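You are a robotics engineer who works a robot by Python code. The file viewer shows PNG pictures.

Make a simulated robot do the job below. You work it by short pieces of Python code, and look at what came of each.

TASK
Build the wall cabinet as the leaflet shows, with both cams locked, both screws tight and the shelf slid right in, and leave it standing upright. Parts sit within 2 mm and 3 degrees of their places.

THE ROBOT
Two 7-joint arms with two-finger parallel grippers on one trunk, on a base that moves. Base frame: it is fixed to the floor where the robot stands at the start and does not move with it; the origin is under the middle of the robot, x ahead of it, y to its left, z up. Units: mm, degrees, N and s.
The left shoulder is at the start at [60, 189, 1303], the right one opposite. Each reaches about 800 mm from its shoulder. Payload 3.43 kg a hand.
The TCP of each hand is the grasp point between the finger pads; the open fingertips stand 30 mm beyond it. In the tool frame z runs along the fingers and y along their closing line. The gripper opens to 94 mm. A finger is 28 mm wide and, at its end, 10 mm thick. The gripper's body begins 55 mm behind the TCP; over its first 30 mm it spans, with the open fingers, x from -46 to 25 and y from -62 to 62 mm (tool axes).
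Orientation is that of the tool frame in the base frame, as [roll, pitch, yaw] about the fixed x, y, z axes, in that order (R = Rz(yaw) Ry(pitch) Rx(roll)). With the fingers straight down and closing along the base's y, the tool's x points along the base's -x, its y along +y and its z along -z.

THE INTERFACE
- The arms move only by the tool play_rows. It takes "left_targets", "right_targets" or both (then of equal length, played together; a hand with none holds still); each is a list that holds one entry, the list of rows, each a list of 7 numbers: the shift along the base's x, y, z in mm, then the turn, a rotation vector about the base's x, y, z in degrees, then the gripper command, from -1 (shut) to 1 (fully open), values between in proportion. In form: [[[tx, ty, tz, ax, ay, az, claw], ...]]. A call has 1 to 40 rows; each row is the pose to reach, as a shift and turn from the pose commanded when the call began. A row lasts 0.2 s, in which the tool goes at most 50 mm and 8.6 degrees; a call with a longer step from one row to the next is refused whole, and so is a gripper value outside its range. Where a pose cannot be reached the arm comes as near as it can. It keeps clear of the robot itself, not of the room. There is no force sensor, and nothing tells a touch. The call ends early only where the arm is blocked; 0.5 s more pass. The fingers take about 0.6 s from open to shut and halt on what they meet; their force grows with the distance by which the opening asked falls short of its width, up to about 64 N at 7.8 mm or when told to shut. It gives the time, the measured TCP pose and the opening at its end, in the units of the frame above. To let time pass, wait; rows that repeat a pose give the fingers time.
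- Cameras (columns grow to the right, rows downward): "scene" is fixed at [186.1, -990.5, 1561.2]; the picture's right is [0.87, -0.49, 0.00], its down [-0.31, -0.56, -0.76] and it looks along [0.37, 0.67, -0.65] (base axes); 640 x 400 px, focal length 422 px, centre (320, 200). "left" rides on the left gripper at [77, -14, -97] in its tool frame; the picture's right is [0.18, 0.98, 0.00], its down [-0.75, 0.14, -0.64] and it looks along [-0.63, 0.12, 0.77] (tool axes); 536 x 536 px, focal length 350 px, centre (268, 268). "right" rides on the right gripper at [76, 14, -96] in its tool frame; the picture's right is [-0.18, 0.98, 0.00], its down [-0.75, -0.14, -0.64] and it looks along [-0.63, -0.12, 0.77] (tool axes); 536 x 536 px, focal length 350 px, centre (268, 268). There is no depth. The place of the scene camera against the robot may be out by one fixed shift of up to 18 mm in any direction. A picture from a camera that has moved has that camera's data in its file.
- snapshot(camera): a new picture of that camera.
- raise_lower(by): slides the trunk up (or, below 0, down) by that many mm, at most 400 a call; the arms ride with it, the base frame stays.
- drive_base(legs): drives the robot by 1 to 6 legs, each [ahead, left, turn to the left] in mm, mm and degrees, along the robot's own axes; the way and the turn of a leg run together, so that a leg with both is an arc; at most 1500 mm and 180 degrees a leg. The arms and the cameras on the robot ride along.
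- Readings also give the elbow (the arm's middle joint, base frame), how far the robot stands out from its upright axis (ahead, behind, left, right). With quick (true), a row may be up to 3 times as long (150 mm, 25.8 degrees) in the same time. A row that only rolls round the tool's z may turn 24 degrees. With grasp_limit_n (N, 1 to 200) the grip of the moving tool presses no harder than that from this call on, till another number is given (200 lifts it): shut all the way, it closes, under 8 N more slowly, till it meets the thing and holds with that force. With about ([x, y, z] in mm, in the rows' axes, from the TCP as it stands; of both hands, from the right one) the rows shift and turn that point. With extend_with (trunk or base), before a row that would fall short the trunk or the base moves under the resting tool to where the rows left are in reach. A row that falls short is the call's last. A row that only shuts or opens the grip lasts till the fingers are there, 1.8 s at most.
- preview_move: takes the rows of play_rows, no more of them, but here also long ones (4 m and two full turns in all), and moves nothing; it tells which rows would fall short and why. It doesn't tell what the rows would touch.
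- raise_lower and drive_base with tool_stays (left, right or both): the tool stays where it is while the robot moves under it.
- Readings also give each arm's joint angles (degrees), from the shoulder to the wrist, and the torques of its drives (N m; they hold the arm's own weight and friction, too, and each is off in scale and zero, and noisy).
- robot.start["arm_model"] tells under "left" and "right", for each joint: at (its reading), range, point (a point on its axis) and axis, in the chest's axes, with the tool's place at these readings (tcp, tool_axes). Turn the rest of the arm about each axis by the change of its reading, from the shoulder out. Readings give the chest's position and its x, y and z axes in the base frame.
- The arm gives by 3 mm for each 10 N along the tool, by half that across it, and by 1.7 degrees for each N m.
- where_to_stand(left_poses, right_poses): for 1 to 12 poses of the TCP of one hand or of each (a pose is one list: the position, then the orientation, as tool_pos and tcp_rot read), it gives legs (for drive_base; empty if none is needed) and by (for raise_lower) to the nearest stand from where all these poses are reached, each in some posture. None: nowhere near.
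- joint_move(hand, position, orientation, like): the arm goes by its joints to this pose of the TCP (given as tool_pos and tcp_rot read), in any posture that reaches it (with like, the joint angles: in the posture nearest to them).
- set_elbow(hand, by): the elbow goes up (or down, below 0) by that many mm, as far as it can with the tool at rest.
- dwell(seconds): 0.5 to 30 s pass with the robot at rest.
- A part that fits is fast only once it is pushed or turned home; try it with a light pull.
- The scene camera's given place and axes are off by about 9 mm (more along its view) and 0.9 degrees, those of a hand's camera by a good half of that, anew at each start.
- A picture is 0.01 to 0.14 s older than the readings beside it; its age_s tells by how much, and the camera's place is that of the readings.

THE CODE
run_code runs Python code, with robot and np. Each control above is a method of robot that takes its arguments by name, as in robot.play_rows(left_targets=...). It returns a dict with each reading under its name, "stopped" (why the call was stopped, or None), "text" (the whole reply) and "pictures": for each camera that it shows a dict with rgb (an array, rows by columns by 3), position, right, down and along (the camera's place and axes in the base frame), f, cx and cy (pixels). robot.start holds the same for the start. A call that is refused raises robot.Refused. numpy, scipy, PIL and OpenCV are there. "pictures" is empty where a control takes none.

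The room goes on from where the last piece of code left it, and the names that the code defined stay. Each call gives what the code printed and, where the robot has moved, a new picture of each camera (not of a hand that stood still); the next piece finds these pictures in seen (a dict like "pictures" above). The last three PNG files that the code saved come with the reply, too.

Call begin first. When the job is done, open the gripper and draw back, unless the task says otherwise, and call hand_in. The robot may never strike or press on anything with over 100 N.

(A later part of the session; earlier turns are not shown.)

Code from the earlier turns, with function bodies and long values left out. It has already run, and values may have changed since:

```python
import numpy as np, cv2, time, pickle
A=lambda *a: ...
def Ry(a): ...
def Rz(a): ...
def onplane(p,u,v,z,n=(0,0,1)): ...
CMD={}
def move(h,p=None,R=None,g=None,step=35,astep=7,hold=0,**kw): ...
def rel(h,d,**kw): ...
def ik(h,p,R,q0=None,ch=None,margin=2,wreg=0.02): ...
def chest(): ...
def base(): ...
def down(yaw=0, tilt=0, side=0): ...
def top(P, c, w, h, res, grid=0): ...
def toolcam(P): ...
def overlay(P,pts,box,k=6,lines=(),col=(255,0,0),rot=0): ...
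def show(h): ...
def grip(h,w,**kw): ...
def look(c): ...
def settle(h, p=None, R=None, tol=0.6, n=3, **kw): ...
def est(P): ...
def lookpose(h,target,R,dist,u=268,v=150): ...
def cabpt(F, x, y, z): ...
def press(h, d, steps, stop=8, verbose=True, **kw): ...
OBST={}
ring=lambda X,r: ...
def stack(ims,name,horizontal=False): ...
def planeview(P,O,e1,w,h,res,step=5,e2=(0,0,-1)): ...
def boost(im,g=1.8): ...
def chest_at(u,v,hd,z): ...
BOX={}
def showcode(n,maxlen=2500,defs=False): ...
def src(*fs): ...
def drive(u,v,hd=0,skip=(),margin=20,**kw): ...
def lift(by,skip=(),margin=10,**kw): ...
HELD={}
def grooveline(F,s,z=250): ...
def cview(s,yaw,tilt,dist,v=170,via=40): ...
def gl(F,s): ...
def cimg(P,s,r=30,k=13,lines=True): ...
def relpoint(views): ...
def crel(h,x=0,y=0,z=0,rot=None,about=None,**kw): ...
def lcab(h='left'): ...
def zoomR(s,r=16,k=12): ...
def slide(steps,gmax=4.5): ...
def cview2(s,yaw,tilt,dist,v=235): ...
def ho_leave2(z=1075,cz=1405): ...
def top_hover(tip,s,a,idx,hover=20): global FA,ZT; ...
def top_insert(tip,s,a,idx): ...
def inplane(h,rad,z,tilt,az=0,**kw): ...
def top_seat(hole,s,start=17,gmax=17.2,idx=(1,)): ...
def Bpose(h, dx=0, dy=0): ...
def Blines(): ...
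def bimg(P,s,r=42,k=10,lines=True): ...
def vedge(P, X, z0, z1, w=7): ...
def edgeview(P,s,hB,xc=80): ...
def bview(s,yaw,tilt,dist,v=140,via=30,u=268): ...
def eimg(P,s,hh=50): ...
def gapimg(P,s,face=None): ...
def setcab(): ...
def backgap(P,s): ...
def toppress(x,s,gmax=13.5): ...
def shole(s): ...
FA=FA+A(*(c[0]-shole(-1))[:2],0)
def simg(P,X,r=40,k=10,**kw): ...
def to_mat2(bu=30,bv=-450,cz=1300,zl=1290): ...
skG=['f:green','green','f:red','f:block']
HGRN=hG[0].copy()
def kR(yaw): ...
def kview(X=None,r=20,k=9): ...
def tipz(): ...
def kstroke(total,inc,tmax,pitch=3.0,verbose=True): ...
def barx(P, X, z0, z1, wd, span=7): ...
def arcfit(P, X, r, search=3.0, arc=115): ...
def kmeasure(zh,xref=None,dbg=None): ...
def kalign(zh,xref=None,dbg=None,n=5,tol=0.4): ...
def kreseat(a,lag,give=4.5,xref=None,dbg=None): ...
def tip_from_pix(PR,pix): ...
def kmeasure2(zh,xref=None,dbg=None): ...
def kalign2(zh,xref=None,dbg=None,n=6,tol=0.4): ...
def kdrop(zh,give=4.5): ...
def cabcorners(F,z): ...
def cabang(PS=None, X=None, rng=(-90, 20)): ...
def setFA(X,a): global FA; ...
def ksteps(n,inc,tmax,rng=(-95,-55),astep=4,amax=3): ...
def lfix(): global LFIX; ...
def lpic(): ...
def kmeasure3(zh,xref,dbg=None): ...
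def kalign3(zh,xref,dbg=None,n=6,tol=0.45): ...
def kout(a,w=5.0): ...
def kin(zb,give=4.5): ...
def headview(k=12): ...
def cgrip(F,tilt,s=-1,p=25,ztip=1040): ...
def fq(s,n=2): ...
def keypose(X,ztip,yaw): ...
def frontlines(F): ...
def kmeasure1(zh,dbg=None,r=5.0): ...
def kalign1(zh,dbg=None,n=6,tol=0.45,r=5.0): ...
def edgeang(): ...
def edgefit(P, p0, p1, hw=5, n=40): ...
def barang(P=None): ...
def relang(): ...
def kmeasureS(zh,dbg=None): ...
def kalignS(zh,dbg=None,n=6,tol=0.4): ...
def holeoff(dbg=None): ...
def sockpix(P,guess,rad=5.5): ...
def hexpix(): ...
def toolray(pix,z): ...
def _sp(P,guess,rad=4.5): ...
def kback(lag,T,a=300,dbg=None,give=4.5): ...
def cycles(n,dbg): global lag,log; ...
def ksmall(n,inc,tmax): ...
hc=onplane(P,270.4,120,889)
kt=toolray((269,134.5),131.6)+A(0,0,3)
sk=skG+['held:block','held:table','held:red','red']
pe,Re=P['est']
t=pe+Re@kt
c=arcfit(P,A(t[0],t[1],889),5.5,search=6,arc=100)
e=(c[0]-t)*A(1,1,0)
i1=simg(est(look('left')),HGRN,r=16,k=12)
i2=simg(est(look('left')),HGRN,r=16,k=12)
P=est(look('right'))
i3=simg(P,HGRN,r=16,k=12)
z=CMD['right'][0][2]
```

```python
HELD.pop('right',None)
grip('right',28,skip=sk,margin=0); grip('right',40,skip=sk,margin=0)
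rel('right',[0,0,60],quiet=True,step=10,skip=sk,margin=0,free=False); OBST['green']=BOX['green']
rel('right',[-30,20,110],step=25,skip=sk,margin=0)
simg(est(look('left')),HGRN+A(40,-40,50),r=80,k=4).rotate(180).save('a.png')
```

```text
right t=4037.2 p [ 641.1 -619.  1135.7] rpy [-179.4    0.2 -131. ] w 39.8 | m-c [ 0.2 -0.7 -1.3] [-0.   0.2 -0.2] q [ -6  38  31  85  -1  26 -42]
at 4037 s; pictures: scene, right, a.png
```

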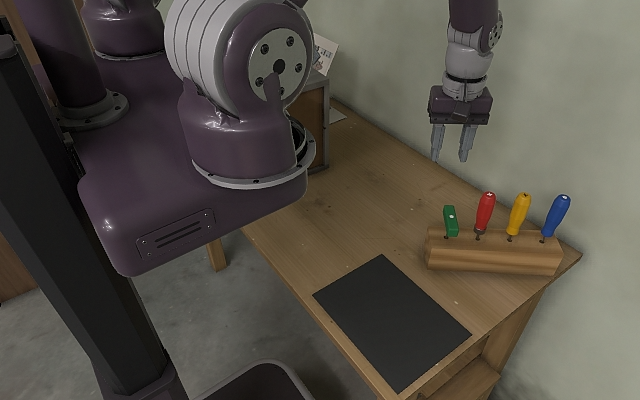

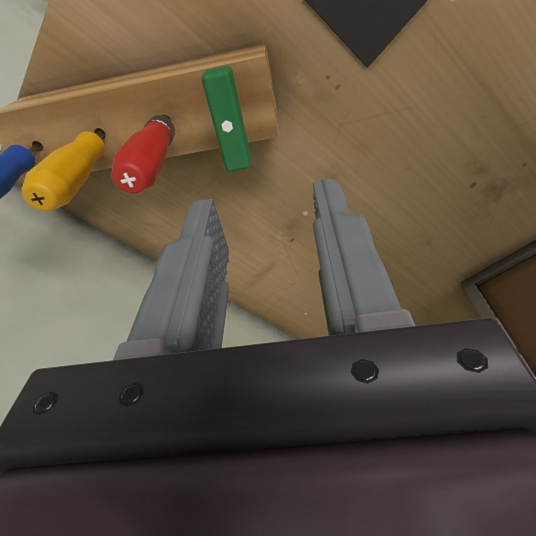

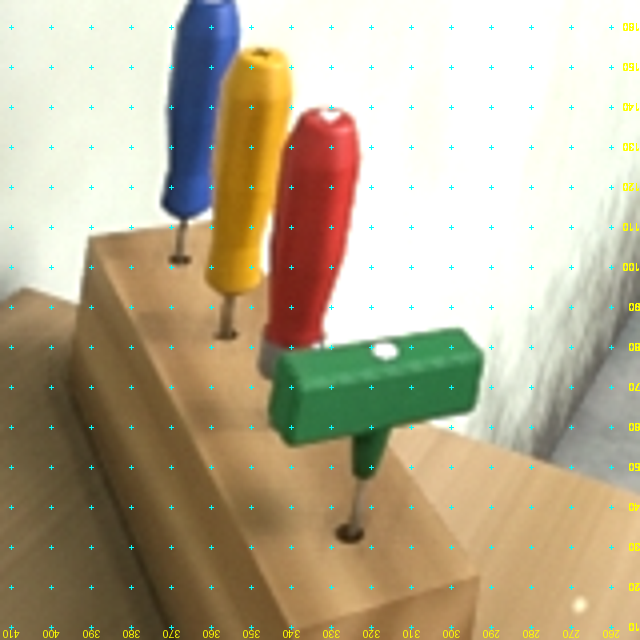

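```python
for n in range(235,247): showcode(n,1100)
```

```text
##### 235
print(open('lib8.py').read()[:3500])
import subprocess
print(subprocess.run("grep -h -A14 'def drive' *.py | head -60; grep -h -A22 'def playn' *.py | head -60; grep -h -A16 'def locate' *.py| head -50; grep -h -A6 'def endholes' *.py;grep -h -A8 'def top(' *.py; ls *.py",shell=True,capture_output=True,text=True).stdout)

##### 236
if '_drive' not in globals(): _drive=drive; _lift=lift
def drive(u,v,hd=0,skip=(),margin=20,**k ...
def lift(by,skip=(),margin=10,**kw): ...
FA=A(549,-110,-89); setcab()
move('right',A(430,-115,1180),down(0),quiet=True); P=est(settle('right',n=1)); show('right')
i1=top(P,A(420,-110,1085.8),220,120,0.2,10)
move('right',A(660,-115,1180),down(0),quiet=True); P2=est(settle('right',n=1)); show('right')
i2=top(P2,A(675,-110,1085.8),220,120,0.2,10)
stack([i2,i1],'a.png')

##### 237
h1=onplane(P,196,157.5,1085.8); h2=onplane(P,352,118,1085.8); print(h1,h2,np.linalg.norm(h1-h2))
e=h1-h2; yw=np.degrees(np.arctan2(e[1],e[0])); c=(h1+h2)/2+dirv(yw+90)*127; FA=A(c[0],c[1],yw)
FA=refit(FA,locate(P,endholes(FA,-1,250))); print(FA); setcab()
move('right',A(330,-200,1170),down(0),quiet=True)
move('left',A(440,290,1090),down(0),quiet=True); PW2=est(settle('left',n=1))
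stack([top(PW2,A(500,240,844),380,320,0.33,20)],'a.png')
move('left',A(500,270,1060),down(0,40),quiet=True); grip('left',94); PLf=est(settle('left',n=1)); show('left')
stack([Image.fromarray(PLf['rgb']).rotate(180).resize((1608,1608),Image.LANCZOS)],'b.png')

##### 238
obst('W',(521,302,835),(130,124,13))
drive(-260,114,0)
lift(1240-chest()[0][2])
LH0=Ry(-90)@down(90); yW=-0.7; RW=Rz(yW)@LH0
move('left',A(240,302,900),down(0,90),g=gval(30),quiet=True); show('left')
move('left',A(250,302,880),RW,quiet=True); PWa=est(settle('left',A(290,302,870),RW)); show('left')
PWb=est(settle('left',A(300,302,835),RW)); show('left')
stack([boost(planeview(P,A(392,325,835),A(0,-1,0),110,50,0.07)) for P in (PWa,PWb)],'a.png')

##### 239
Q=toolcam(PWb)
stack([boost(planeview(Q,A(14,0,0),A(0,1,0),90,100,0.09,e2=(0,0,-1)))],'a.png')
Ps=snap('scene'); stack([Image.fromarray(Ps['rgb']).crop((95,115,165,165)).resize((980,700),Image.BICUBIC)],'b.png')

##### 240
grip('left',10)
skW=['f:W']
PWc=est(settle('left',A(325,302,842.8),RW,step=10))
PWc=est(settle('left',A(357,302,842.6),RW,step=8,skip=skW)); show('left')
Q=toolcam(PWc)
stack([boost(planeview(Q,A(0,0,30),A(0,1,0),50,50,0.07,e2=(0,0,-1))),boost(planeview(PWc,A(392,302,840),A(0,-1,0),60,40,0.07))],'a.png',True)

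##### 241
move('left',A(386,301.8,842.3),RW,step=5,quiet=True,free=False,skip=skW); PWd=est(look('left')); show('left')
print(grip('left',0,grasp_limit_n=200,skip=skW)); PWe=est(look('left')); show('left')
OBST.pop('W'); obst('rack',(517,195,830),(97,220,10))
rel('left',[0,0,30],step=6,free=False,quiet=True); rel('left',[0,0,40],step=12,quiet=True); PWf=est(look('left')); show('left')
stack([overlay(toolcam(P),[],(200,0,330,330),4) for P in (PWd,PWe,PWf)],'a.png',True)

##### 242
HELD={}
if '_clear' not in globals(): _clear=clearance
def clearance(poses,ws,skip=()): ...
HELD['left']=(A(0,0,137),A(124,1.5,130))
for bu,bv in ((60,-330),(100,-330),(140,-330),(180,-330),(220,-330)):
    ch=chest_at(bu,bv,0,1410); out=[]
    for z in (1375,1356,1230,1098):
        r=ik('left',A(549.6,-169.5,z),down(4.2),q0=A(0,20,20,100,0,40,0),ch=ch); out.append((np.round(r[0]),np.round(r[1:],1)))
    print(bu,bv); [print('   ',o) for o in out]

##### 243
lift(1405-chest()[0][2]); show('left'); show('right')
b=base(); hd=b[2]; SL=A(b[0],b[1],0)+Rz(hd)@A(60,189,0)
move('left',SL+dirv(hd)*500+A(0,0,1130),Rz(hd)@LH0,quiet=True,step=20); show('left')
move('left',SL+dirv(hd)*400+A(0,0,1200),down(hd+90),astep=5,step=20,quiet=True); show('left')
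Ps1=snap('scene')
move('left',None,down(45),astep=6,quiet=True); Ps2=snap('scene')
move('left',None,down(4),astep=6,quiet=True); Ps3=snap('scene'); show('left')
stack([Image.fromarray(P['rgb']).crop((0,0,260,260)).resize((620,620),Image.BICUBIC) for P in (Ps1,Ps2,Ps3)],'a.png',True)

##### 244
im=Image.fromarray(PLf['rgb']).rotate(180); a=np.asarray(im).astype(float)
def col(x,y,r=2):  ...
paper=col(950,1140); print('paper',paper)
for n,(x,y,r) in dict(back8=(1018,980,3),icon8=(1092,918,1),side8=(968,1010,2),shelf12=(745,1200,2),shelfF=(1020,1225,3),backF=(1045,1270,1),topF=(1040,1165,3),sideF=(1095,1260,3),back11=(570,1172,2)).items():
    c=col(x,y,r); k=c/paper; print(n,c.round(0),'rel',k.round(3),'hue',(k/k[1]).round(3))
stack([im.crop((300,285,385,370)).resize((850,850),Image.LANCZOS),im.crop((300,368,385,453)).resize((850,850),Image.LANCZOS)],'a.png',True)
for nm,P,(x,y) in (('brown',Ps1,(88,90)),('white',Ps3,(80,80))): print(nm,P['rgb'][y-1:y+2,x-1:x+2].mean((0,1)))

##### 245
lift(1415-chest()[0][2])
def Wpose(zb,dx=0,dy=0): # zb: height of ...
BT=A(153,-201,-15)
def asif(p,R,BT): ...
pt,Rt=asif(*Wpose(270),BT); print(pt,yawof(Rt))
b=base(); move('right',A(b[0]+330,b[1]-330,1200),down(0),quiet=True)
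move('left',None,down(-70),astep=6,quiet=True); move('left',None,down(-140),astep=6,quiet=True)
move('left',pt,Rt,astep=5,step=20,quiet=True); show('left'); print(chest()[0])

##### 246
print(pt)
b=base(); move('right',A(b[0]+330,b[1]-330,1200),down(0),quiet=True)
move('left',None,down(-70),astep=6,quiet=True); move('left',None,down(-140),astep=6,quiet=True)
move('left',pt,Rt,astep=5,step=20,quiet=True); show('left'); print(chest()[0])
at 4037 s; pictures: none, as the robot has not moved
```

```python
RH0=Ry(-90)@down(-90); print(RH0.round(2))
for b,zc in (((-260,100,0),1240),((-200,100,0),1260),((-150,80,0),1280),((-100,60,0),1300)):
    ch=chest_at(*b,zc); print(b,zc)
    for p in ((330,115,842),(395,115,842),(428,115,962),(428,-15,962)):
        r=ik('right',A(p),RH0,A(-20,60,30,80,0,-60,90),ch); print('   R',p,np.round(r[0]),round(r[1],1))
    for yaw,tilt in ((-60,55),(-75,55),(-45,50)):
        R=down(yaw,tilt); p=lookpose('left',A(555,-40,962),R,290,v=110); p=p[0] if isinstance(p,tuple) else p
        r=ik('left',p,R,A(28,40,40,90,-110,-56,16),ch); print('   L',yaw,tilt,p.round(),np.round(r[0]),round(r[1],1))
```

```text
[[-0.  0.  1.]
 [ 1.  0.  0.]
 [-0.  1. -0.]]
(-260, 100, 0) 1240
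   R (330, 115, 842) [-32. 104.  16.  45.  33. -77.  82.] 0.0
   R (395, 115, 842) [-28. 125.  -5.  25.  33. -59.  72.] 0.1
   R (428, 115, 962) [-26.  87.  14.  50.  29. -65.  77.] 0.0
   R (428, -15, 962) [-10.  79.  23.  59.  10. -71.  87.] 0.0
   L -60 55 [ 480.   84. 1064.] [  -6.   95.  -12.   20. -124.  -53.  100.] 2.9
   L -75 55 [ 515.  100. 1064.] [  -3.   95.  -12.   20. -122.  -61.   89.] 53.3
   L -45 50 [ 457.   54. 1077.] [ -13.   67.    3.   51. -117.  -27.   98.] 0.0
(-200, 100, 0) 1260
   R (330, 115, 842) [-38. 103.  22.  49.  38. -85.  86.] 0.0
   R (395, 115, 842) [-32. 112.  10.  38.  33. -73.  80.] 0.0
   R (428, 115, 962) [-30.  82.  23.  59.  30. -75.  82.] 0.0
   R (428, -15, 962) [-12.  75.  31.  67.  11. -82.  89.] 0.0
   L -60 55 [ 480.   84. 1064.] [  -6.   65.   12.   54. -101.  -42.   66.] 0.0
   L -75 55 [ 515.  100. 1064.] [  -3.   97.  -12.   20. -122.  -65.   88.] 13.0
   L -45 50 [ 457.   54. 1077.] [-14.  52.  17.  67. -85. -23.  64.] 0.0
(-150, 80, 0) 1280
   R (330, 115, 842) [-47. 107.  22.  48.  46. -87.  87.] 0.0
   R (395, 115, 842) [-39. 114.  12.  39.  40. -78.  81.] 0.0
   R (428, 115, 962) [-36.  82.  26.  61.  36. -81.  84.] 0.0
   R (428, -15, 962) [-17.  75.  35.  69.  17. -90.  90.] 0.0
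   L -60 55 [ 480.   84. 1064.] [ -5.  54.  23.  66. -88. -42.  48.] 0.0
   L -75 55 [ 515.  100. 1064.] [  -1.   75.    6.   43. -114.  -59.   67.] 0.0
   L -45 50 [ 457.   54. 1077.] [-13.  41.  32.  73. -65. -26.  41.] 0.0
(-100, 60, 0) 1300
   R (330, 115, 842) [-56. 112.  20.  45.  56. -88.  88.] 0.0
   R (395, 115, 842) [-47. 118.  12.  38.  48. -82.  81.] 0.0
   R (428, 115, 962) [-43.  84.  28.  62.  43. -85.  86.] 0.0
   R (428, -15, 962) [-24.  77.  39.  70.  24. -96.  93.] 0.0
   L -60 55 [ 480.   84. 1064.] [ -2.  47.  32.  74. -79. -44.  33.] 0.0
   L -75 55 [ 515.  100. 1064.] [   2.   63.   18.   58. -106.  -56.   50.] 0.0
   L -45 50 [ 457.   54. 1077.] [-12.  33.  42.  81. -51. -31.  25.] 0.0
at 4037 s; pictures: none, as the robot has not moved
```

```python
grip('right',30)
move('right',A(560,-660,1230),down(0),step=30)
drive(-160,-470,0); drive(-160,90,0); print(base(),chest()[0]); show('left'); show('right')
inplane('right',400,1150,0)
lift(1270-chest()[0][2]); show('left'); show('right')
```

```text
right t=4039.9 p [ 559.4 -662.  1230.5] rpy [-179.9    0.2 -179.9] w 30.1 | m-c [-0.6 -2.   0.5] [-0.1 -0.2  0.1] q [  0  13  33 107   0  27   0]
base [-166.69 -475.04    0.3 ] None stands out [430.0, 244.0, 386.0, 256.0]
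base [-159.28  109.53    1.1 ] None stands out [436.0, 243.0, 384.0, 257.0]
[-159.28  109.53    1.1 ] [-159.05  107.38 1420.4 ]
left t=4045.6 p [ 197.2  293.5 1231.5] rpy [-179.7   50.1  101.1] w 49.8 | m-c [0. 0. 0.] [0. 0. 0.] q [  28   21   40  106 -118  -56   16]
right t=4045.6 p [ 231.5  -74.4 1228.6] rpy [-180.     0.1 -179.1] w 30.1 | m-c [0. 0. 0.] [0. 0. 0.] q [  0  13  33 107   0  27   0]
right t=4046.9 p [ 302.1  -68.4 1153.5] rpy [-179.9    0.  -179. ] w 30.1 | m-c [-0.6  0.6  0.9] [-0. -0. -0.] q [-1 34 31 88  0 26  1]
chest [-159.63  109.17 1271.2 ] None
left t=4049.3 p [ 197.3  295.  1081.1] rpy [-179.8   50.1  101. ] w 49.8 | m-c [0. 0. 0.] [0. 0. 0.] q [  28   21   40  106 -118  -56   16]
right t=4049.3 p [ 302.1  -68.2 1003.4] rpy [-179.9    0.1 -179. ] w 30.1 | m-c [0. 0. 0.] [0. 0. 0.] q [-1 34 32 88  0 26  1]
at 4049 s; pictures: scene, right, left
```

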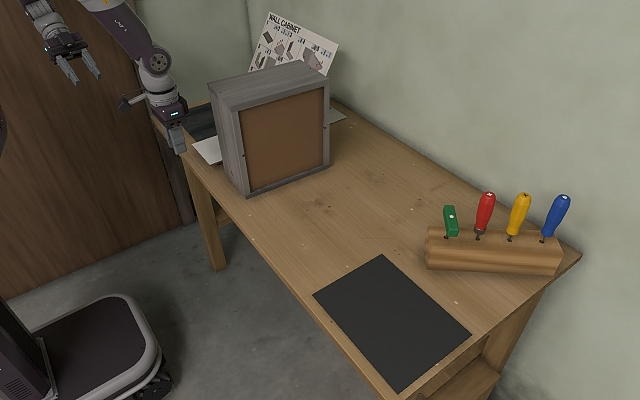

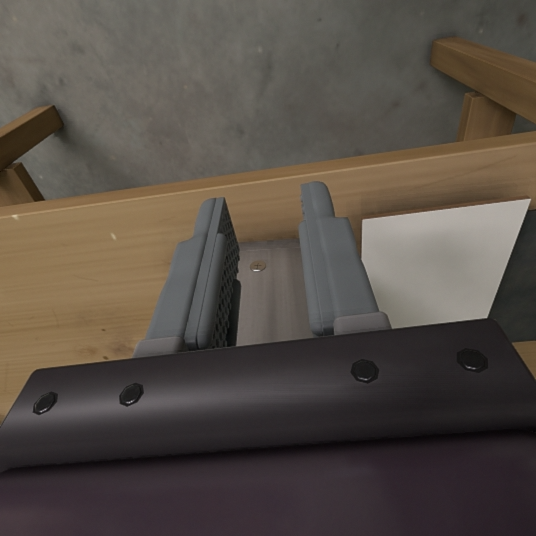

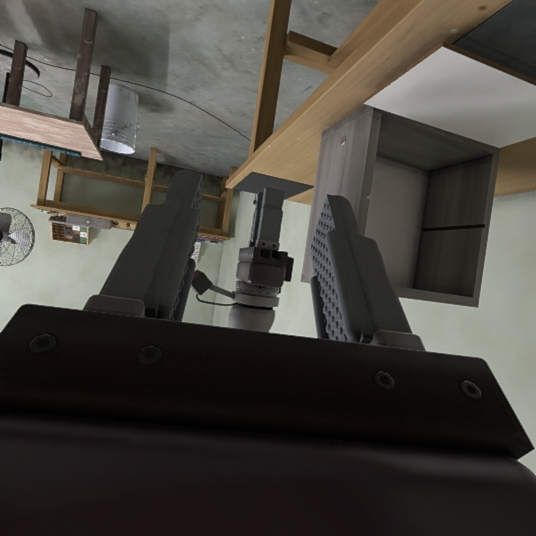

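```python
inplane('right',410,980,25,step=20); inplane('right',420,940,60,step=20); inplane('right',430,900,90,step=20)
move('right',A(290,40,880),Rz(0)@RH0,step=20,astep=6)
Rl=down(-45,45); pl=lookpose('left',A(470,70,845),Rl,330,v=90); print(pl)
move('left',A(330,250,1110),down(-55,48),step=25)
```

```text
right t=4051.3 p [314.9 -69.4 981.7] rpy [-179.7   25.  -178.6] w 30.1 | m-c [0.2 0.3 0.4] [-0.1 -0.   0. ] q [  0  28  44  96   0 -13   0]
right t=4052.9 p [324.5 -70.9 941.5] rpy [-180.    59.8 -178.6] w 30.1 | m-c [ 0.1 -0.2  0.4] [-0.   0.1  0.1] q [  0  42  63  84   0 -69   0]
right t=4054.4 p [334.  -68.8 899.4] rpy [-14.8  89.7 -13.6] w 30.1 | m-c [-0.1  0.4 -0.2] [-0.  -0.1  0. ] q [   0   75   62   52    0 -100    0]
right t=4058.1 p [289.6  39.3 879.6] rpy [90.3  0.  90. ] w 30.1 | m-c [-0.4 -0.7 -0.4] [-0.   0.3 -0. ] q [-32  79  65  44  33 -96  94]
[ 360.81  176.4  1003.79]
left t=4060.5 p [ 331.3  251.6 1111.6] rpy [-179.9   47.9  125.2] w 49.8 | m-c [1.3 1.6 1.6] [0.  0.1 0.1] q [ 12  21  34  99 -92 -43  35]
at 4061 s; pictures: scene, right, left
```

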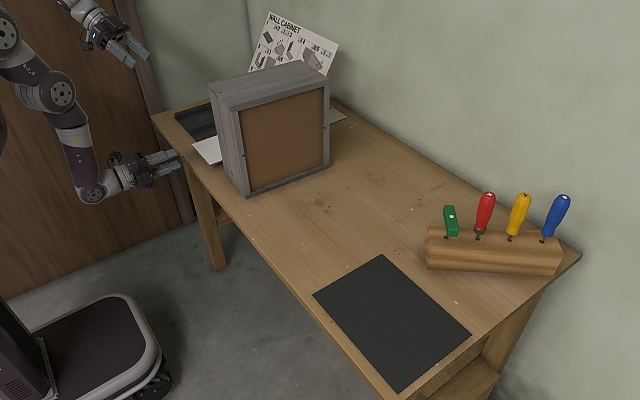

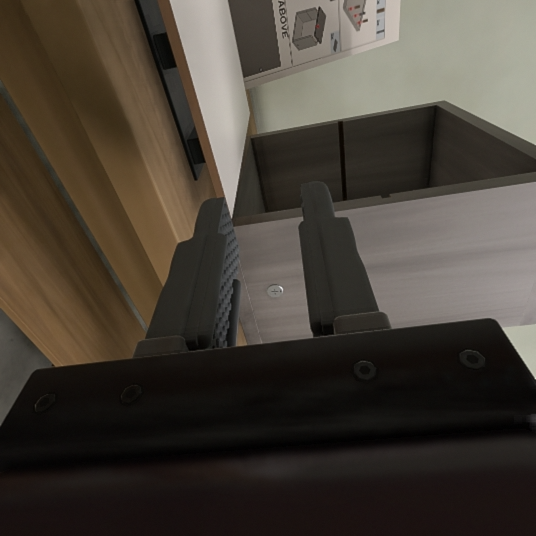

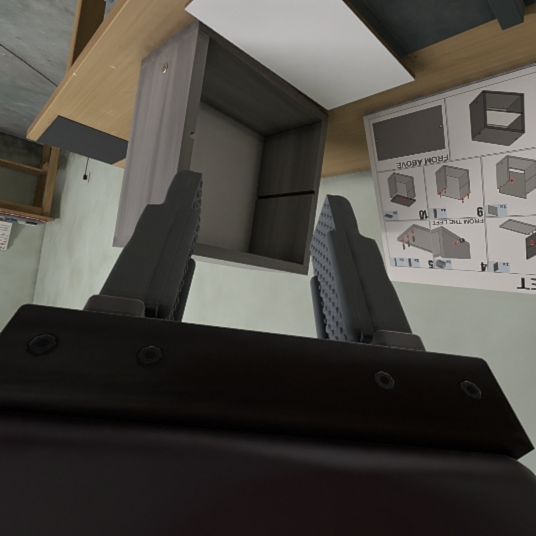

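```python
grip('left',94)
move('right',A(300,113,858),RH0,step=20); PRa=est(settle('right',n=1))
PRb=est(settle('right',A(300,113,828),RH0,step=10)); show('right')
move('right',A(300,113,845),RH0,step=10,quiet=True)
Rl=down(-35,35); move('left',lookpose('left',A(500,65,845),Rl,360,v=100),Rl,step=25); PLs=est(settle('left',n=1))
stack([top(PLs,A(520,62,845),220,320,0.3,20)],'a.png')
stack([boost(planeview(P,A(397,62,835),A(0,-1,0),170,50,0.11)) for P in (PRa,PRb)],'b.png')
```

```text
right t=4062.7 p [300.2 111.1 857. ] rpy [90.1  0.1 90. ] w 30.1 | m-c [ 0.2 -1.9 -1. ] [-0.1  0.1 -0. ] q [-44  89  54  35  45 -88  88]
PREVIEW right hand would fall short: row 2, 3 (row 2: the arm would meet the robot's body; short by 4.0 mm and 0.0 degrees; the last pose is in reach with the trunk moved by -50.0 mm; with extend_with the robot looks for a place from which the rows are in reach)
Traceback (most recent call last):
  File "code409", line 3, in <module>
    PRb=est(settle('right',A(300,113,828),RH0,step=10)); show('right')
            ~~~~~~^^^^^^^^^^^^^^^^^^^^^^^^^^^^^^^^^^^^
  File "code53", line 7, in settle
    move(h,p,R,quiet=True,free=False,**kw); P=snap(h); MEAS[h]=toolof(P,'avg'); filt(h,60 if i==0 else 5)
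    ~~~~^^^^^^^^^^^^^^^^^^^^^^^^^^^^^^^^^^
Stop: preview
at 4063 s; pictures: scene, right, left
```

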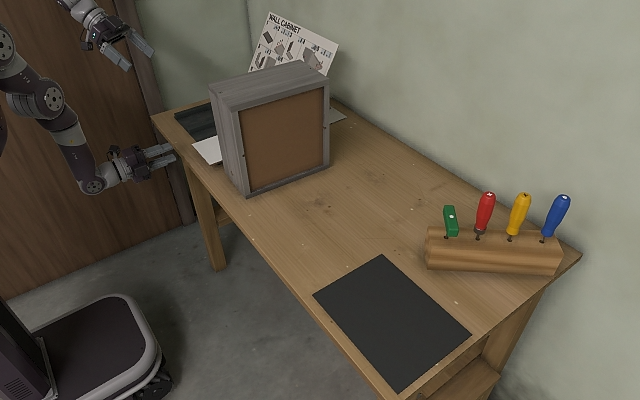

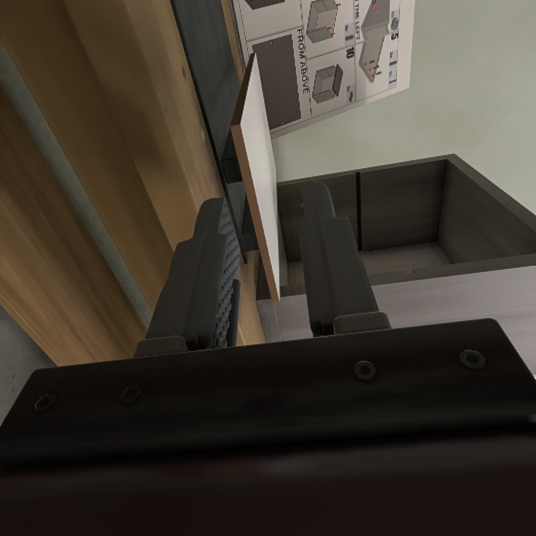

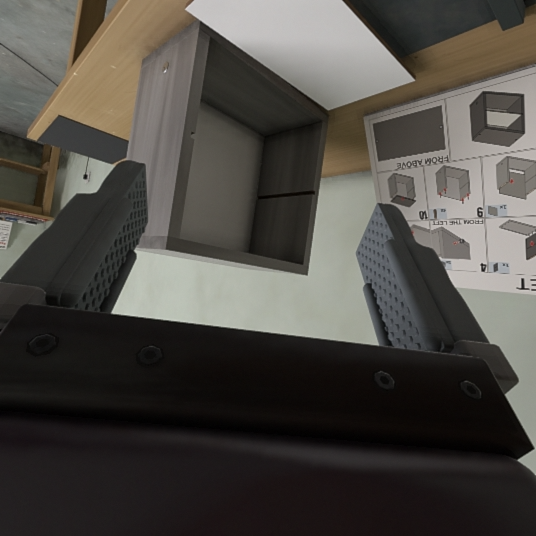

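```python
rel('right',[0,0,45],quiet=True); rel('left',[0,0,30],quiet=True); lift(-45); print(chest()[0])
PRb=est(settle('right',A(300,113,828),RH0,step=10)); show('right')
move('right',A(300,113,845),RH0,step=10,quiet=True)
Rl=down(-35,35); move('left',lookpose('left',A(500,65,845),Rl,360,v=100),Rl,step=25); PLs=est(settle('left',n=1))
stack([top(PLs,A(520,62,845),220,320,0.3,20)],'a.png')
stack([boost(planeview(P,A(397,62,835),A(0,-1,0),170,50,0.11)) for P in (PRa,PRb)],'b.png')
```

```text
chest [-161.01  108.63 1225.3 ] None
[-161.01  108.63 1225.3 ]
right t=4067.7 p [300.  114.2 827.5] rpy [89.9 -0.3 90. ] w 30.1 | m-c [-0.   0.8 -0.3] [ 0.2 -0.  -0. ] q [-44  84  56  39  45 -90  90]
left t=4070.0 p [ 373.1  146.6 1043. ] rpy [179.7  35.1 144.7] w 93.8 | m-c [-1.3 -0.8  1.2] [ 0.1 -0.2 -0.1] q [-14  27  29  94 -76 -13  56]
at 4070 s; pictures: scene, right, left, a.png, b.png
```

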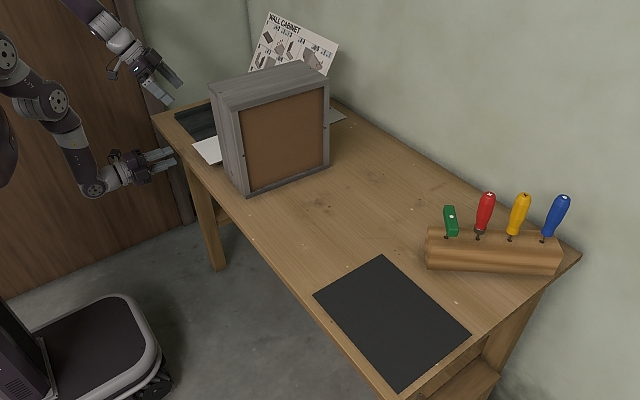

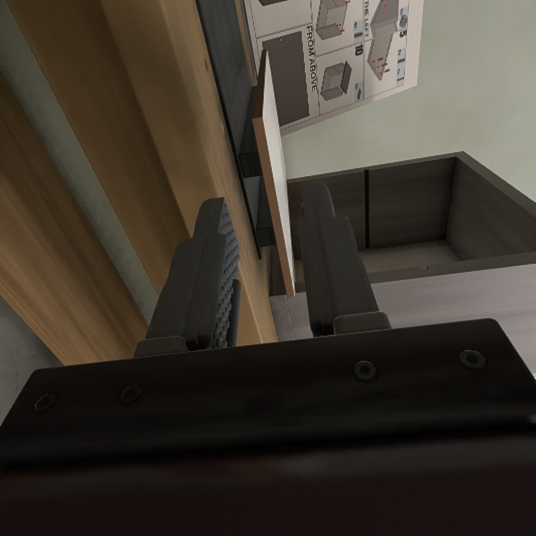

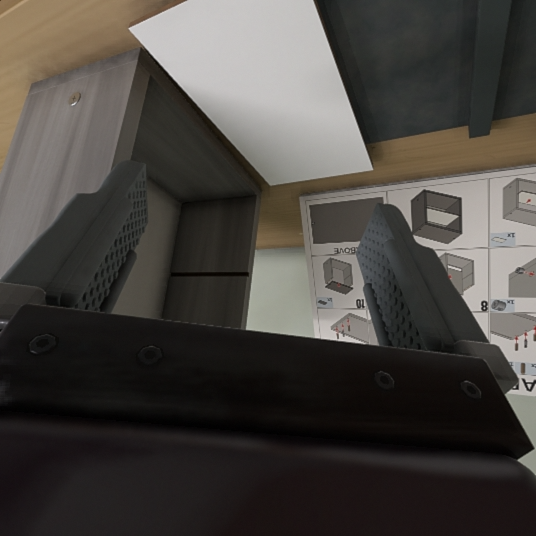

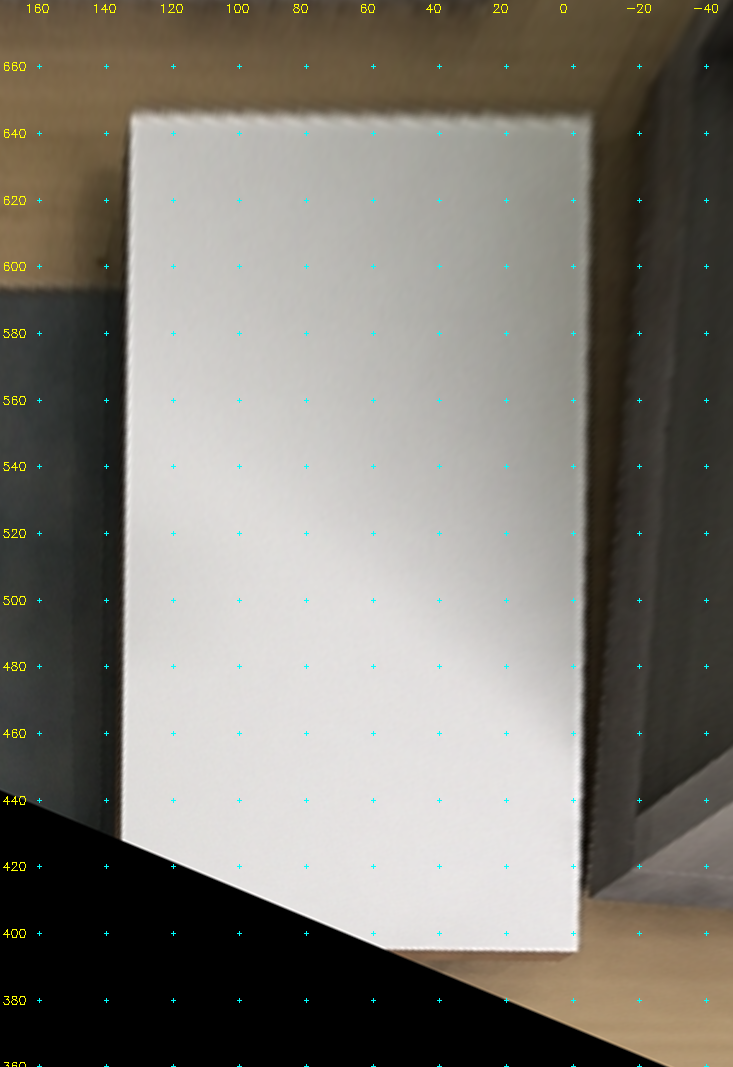

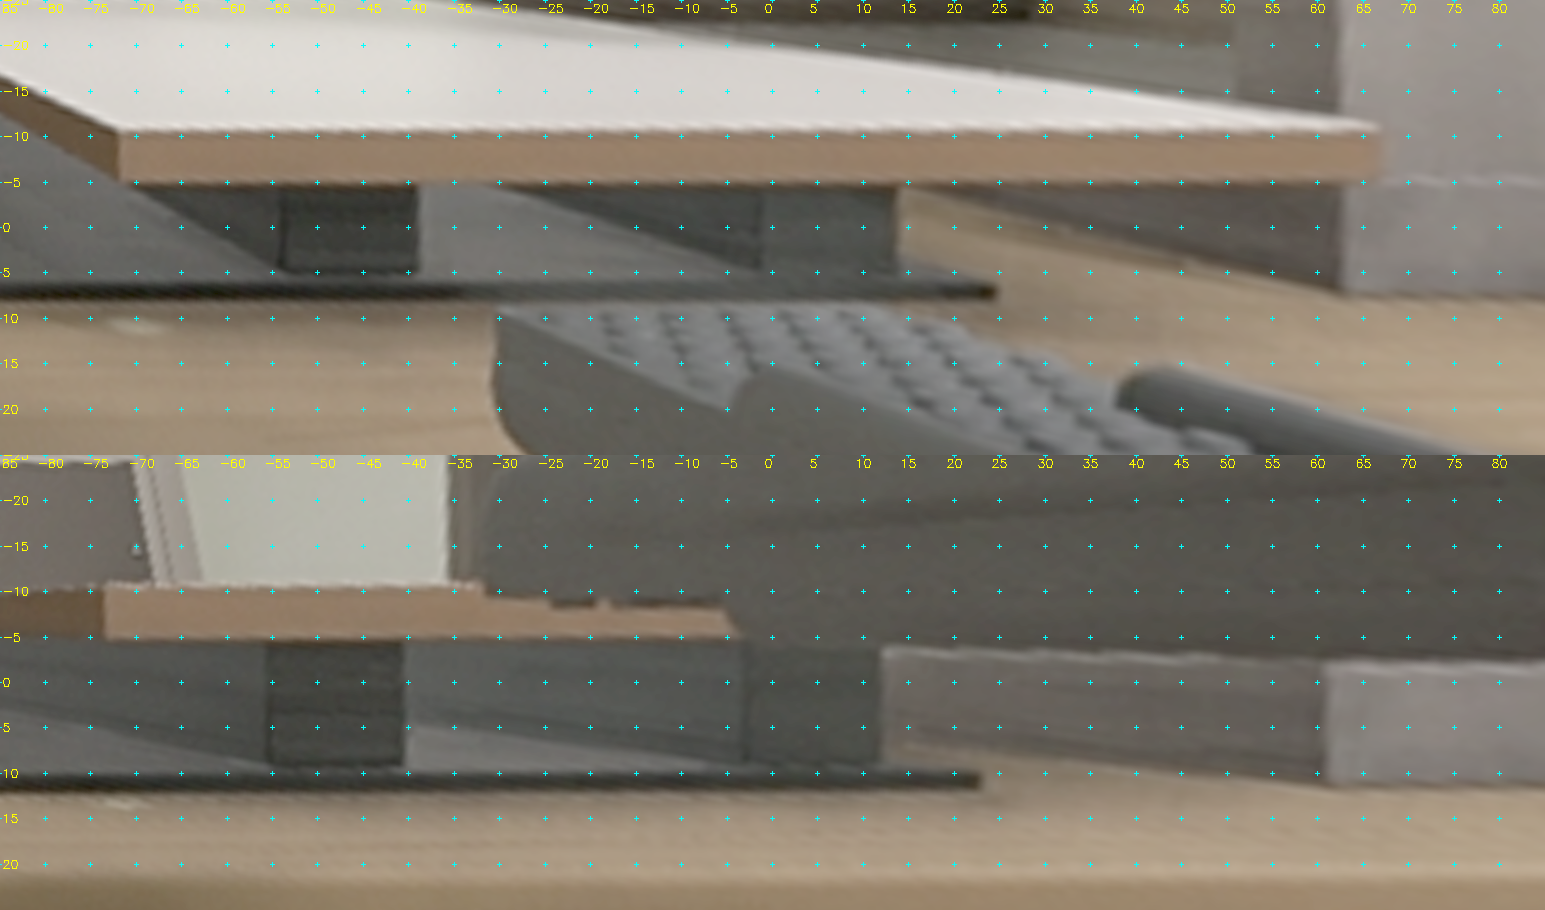

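```python
RS=Rz(-0.8)@RH0; skS=['f:S','f:rack']
move('left',A(400,200,1100),down(-50,48),step=25,quiet=True)
grip('right',13)
settle('right',A(330,119,843),RS,step=10)
PSc=est(settle('right',A(360,119,842.8),RS,step=8,skip=skS)); show('right')
Q=toolcam(PSc)
stack([boost(planeview(Q,A(0,0,30),A(1,0,0),60,40,0.07,e2=(0,-1,0))),boost(planeview(Q,A(0,0,36),A(1,0,0),60,40,0.07,e2=(0,-1,0)))],'a.png',True)
```

```text
right t=4074.7 p [359.8 119.2 842. ] rpy [89.9 -0.1 89.4] w 12.7 | m-c [-0.1  0.1 -0.3] [ 0.  -0.   0.1] q [-38  84  51  37  39 -84  85]
at 4075 s; pictures: scene, right, left, a.png
```

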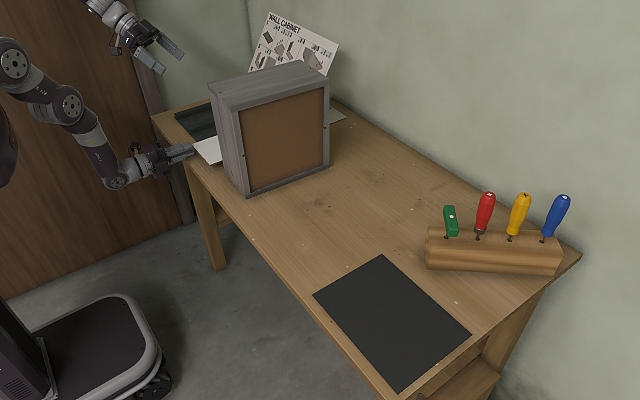

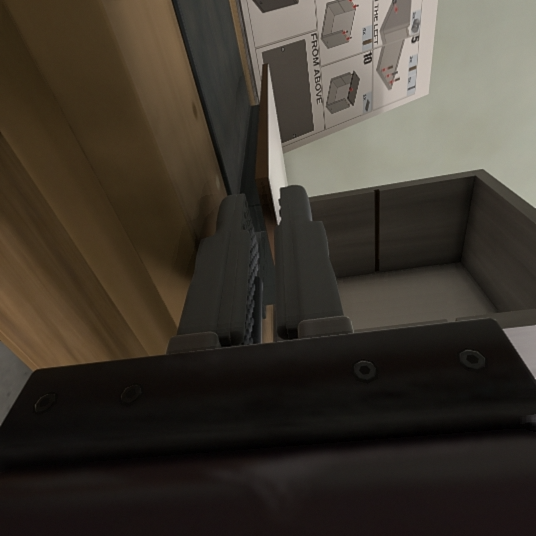

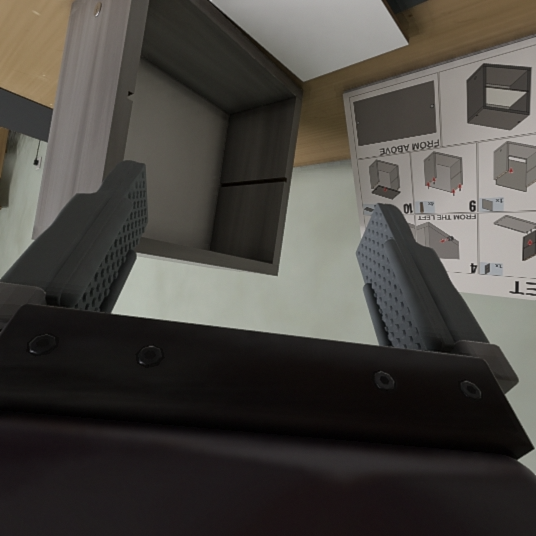

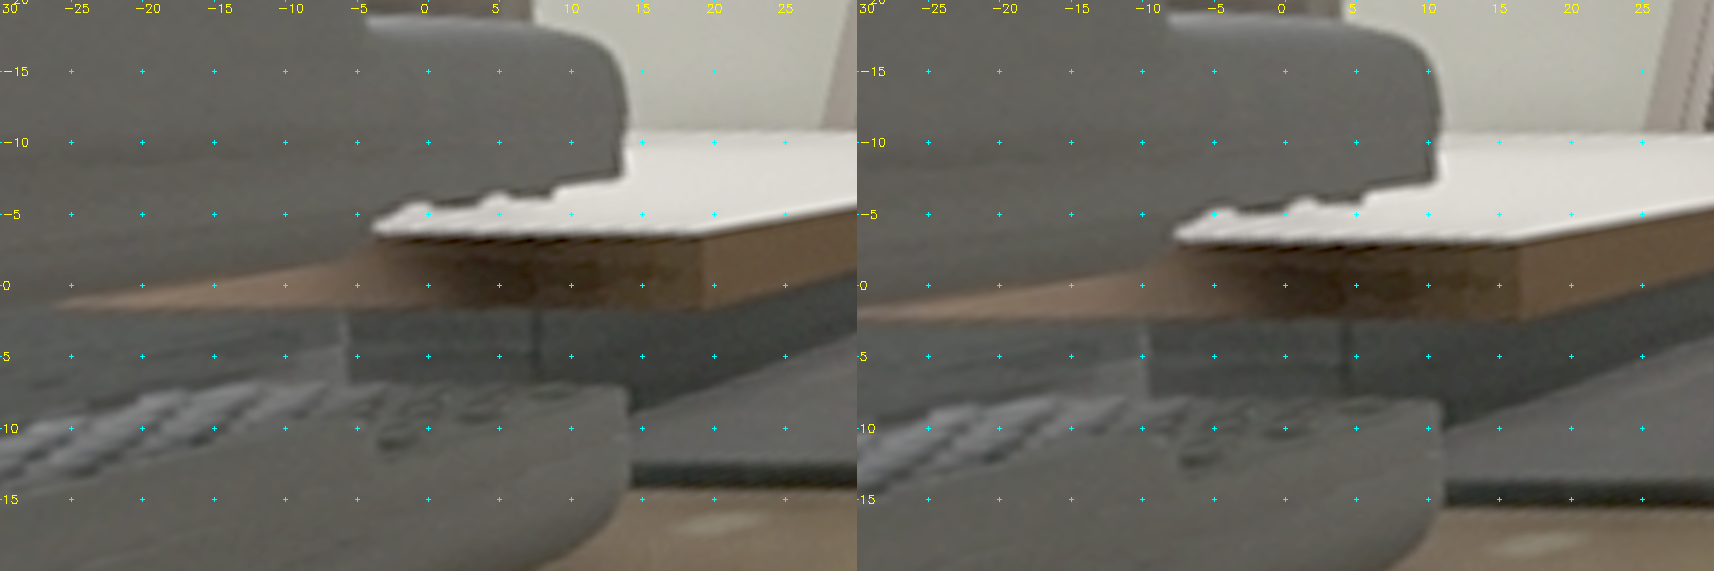

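```python
skS=['f:S','f:rack','S']
rel('right',RS[:,2]*33+A(0,0,0.3),step=5,quiet=True,free=False,skip=skS); PSd=est(look('right')); show('right')
print(grip('right',0,grasp_limit_n=200,skip=skS)); PSe=est(look('right')); show('right')
OBST.pop('S')
rel('right',[0,3,25],step=5,free=False,quiet=True,skip=skS); rel('right',[0,12,35],step=12,quiet=True); PSf=est(look('right')); show('right')
stack([overlay(toolcam(P),[],(200,0,330,330),4) for P in (PSd,PSe,PSf)],'a.png',True)
```

```text
right t=4076.3 p [393.7 116.8 844.3] rpy [89.9 -0.  89.4] w 12.7 | m-c [ 0.8 -1.9  1.7] [-0.1 -0.   0.1] q [-34  87  46  34  36 -79  82]
4.9
right t=4076.9 p [393.9 116.9 843.9] rpy [90.   0.  88.9] w 4.9 | m-c [ 1.  -1.8  1.3] [-0.1  0.1 -0.4] q [-34  87  46  34  37 -79  82]
right t=4079.6 p [391.8 133.3 903.3] rpy [90. -0. 89.] w 4.9 | m-c [-0.5 -0.2  0.3] [-0.   0.  -0.1] q [-36  71  53  43  39 -80  82]
at 4080 s; pictures: scene, right, a.png
```

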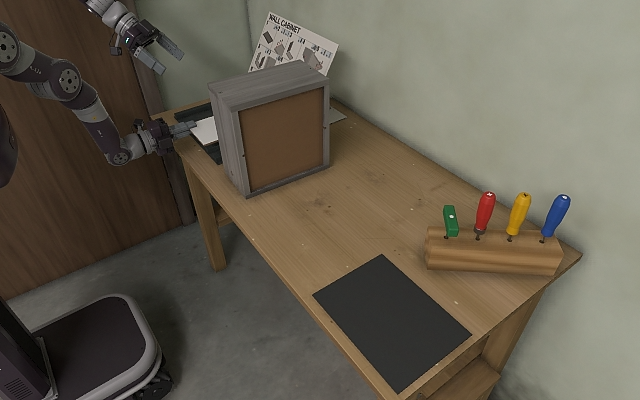

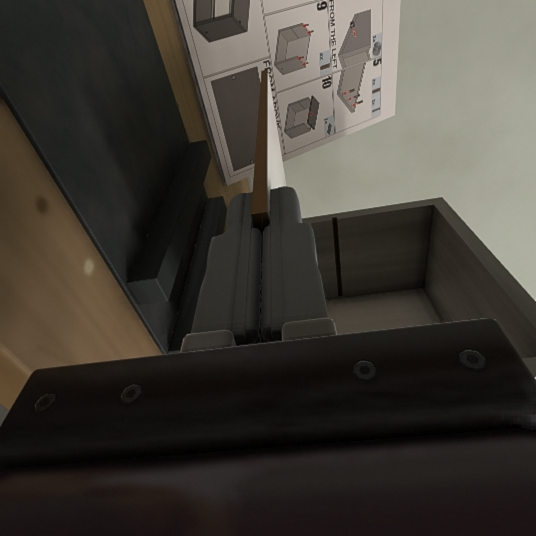

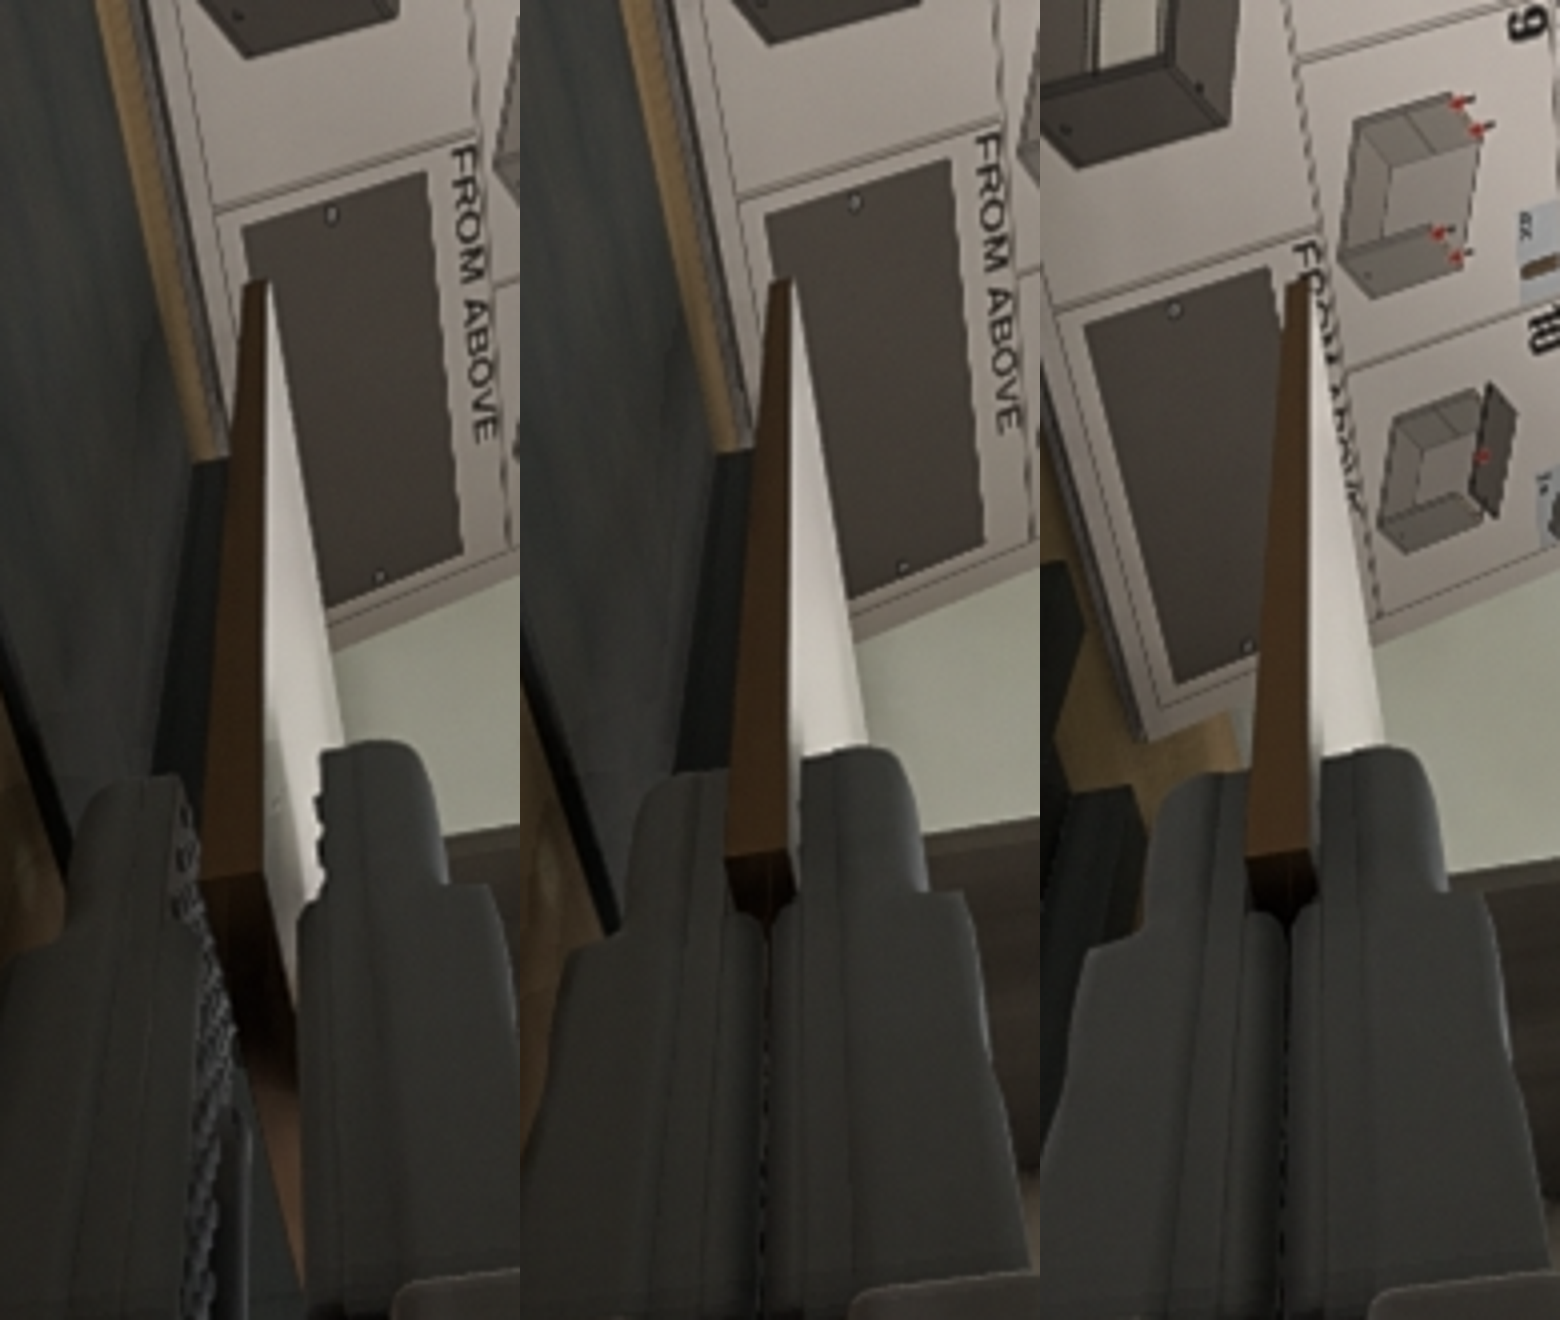

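```python
HELD['right']=(A(-52,0,127.5),A(69.5,3,124.5))
SHC={'nl':A(-121,0,3),'fl':A(-121,0,252),'nt':A(17.5,0,3),'ft':A(17.5,0,252)}
def shpose(F,gap,z,dy=0):
    # leading edge 'gap' mm in front of the cabinet's front plane
    R=Rz(F[2]+90)@RH0; c=cabpt(F,-70-gap,dy,0); c[2]=z
    return c-R@A(-121,0,127.5),R
p,R=shpose(FA,45,961); print(p)
move('right',A(p[0]-10,p[1],930),R,step=12,quiet=True); move('right',p,R,step=12)
Rl=down(-72,55); pl=lookpose('left',A(557,-40,962),Rl,300,v=112); print(pl)
move('left',pl+A(-30,10,25),Rl,step=25,quiet=True); PLo=est(settle('left',pl,Rl,step=15)); show('left')
def bright(P,k=1.7): Q=dict(P); Q['rgb']=np.clip(P['rgb']*float(k),0,255).astype(np.uint8); return Q
def shlines(p,R,y=3): return [[p+R@(SHC[k]+A(0,y,0)) for k in ('nt','nl','fl','ft')]]
pe,Re=est(look('right'))['est']
overlay(bright(PLo),[],(60,0,480,260),k=3.5,lines=frontlines(FA)+shlines(pe,Re)).rotate(180).save('a.png')
```

```text
[442.25 132.2  961.  ]
right t=4082.1 p [441.4 131.8 961.7] rpy [89.8  0.1 87. ] w 4.9 | m-c [-0.9 -0.4  0.7] [-0.1 -0.2  0. ] q [-33  62  51  46  38 -74  77]
[ 505.72  106.43 1066.48]
left t=4085.5 p [ 505.8  106.4 1066.9] rpy [179.8  54.7 107.7] w 93.8 | m-c [ 0.  -0.   0.2] [ 0.2 -0.  -0.1] q [  -4   68    4   50 -113  -56   72]
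at 4086 s; pictures: scene, right, left, a.png
```

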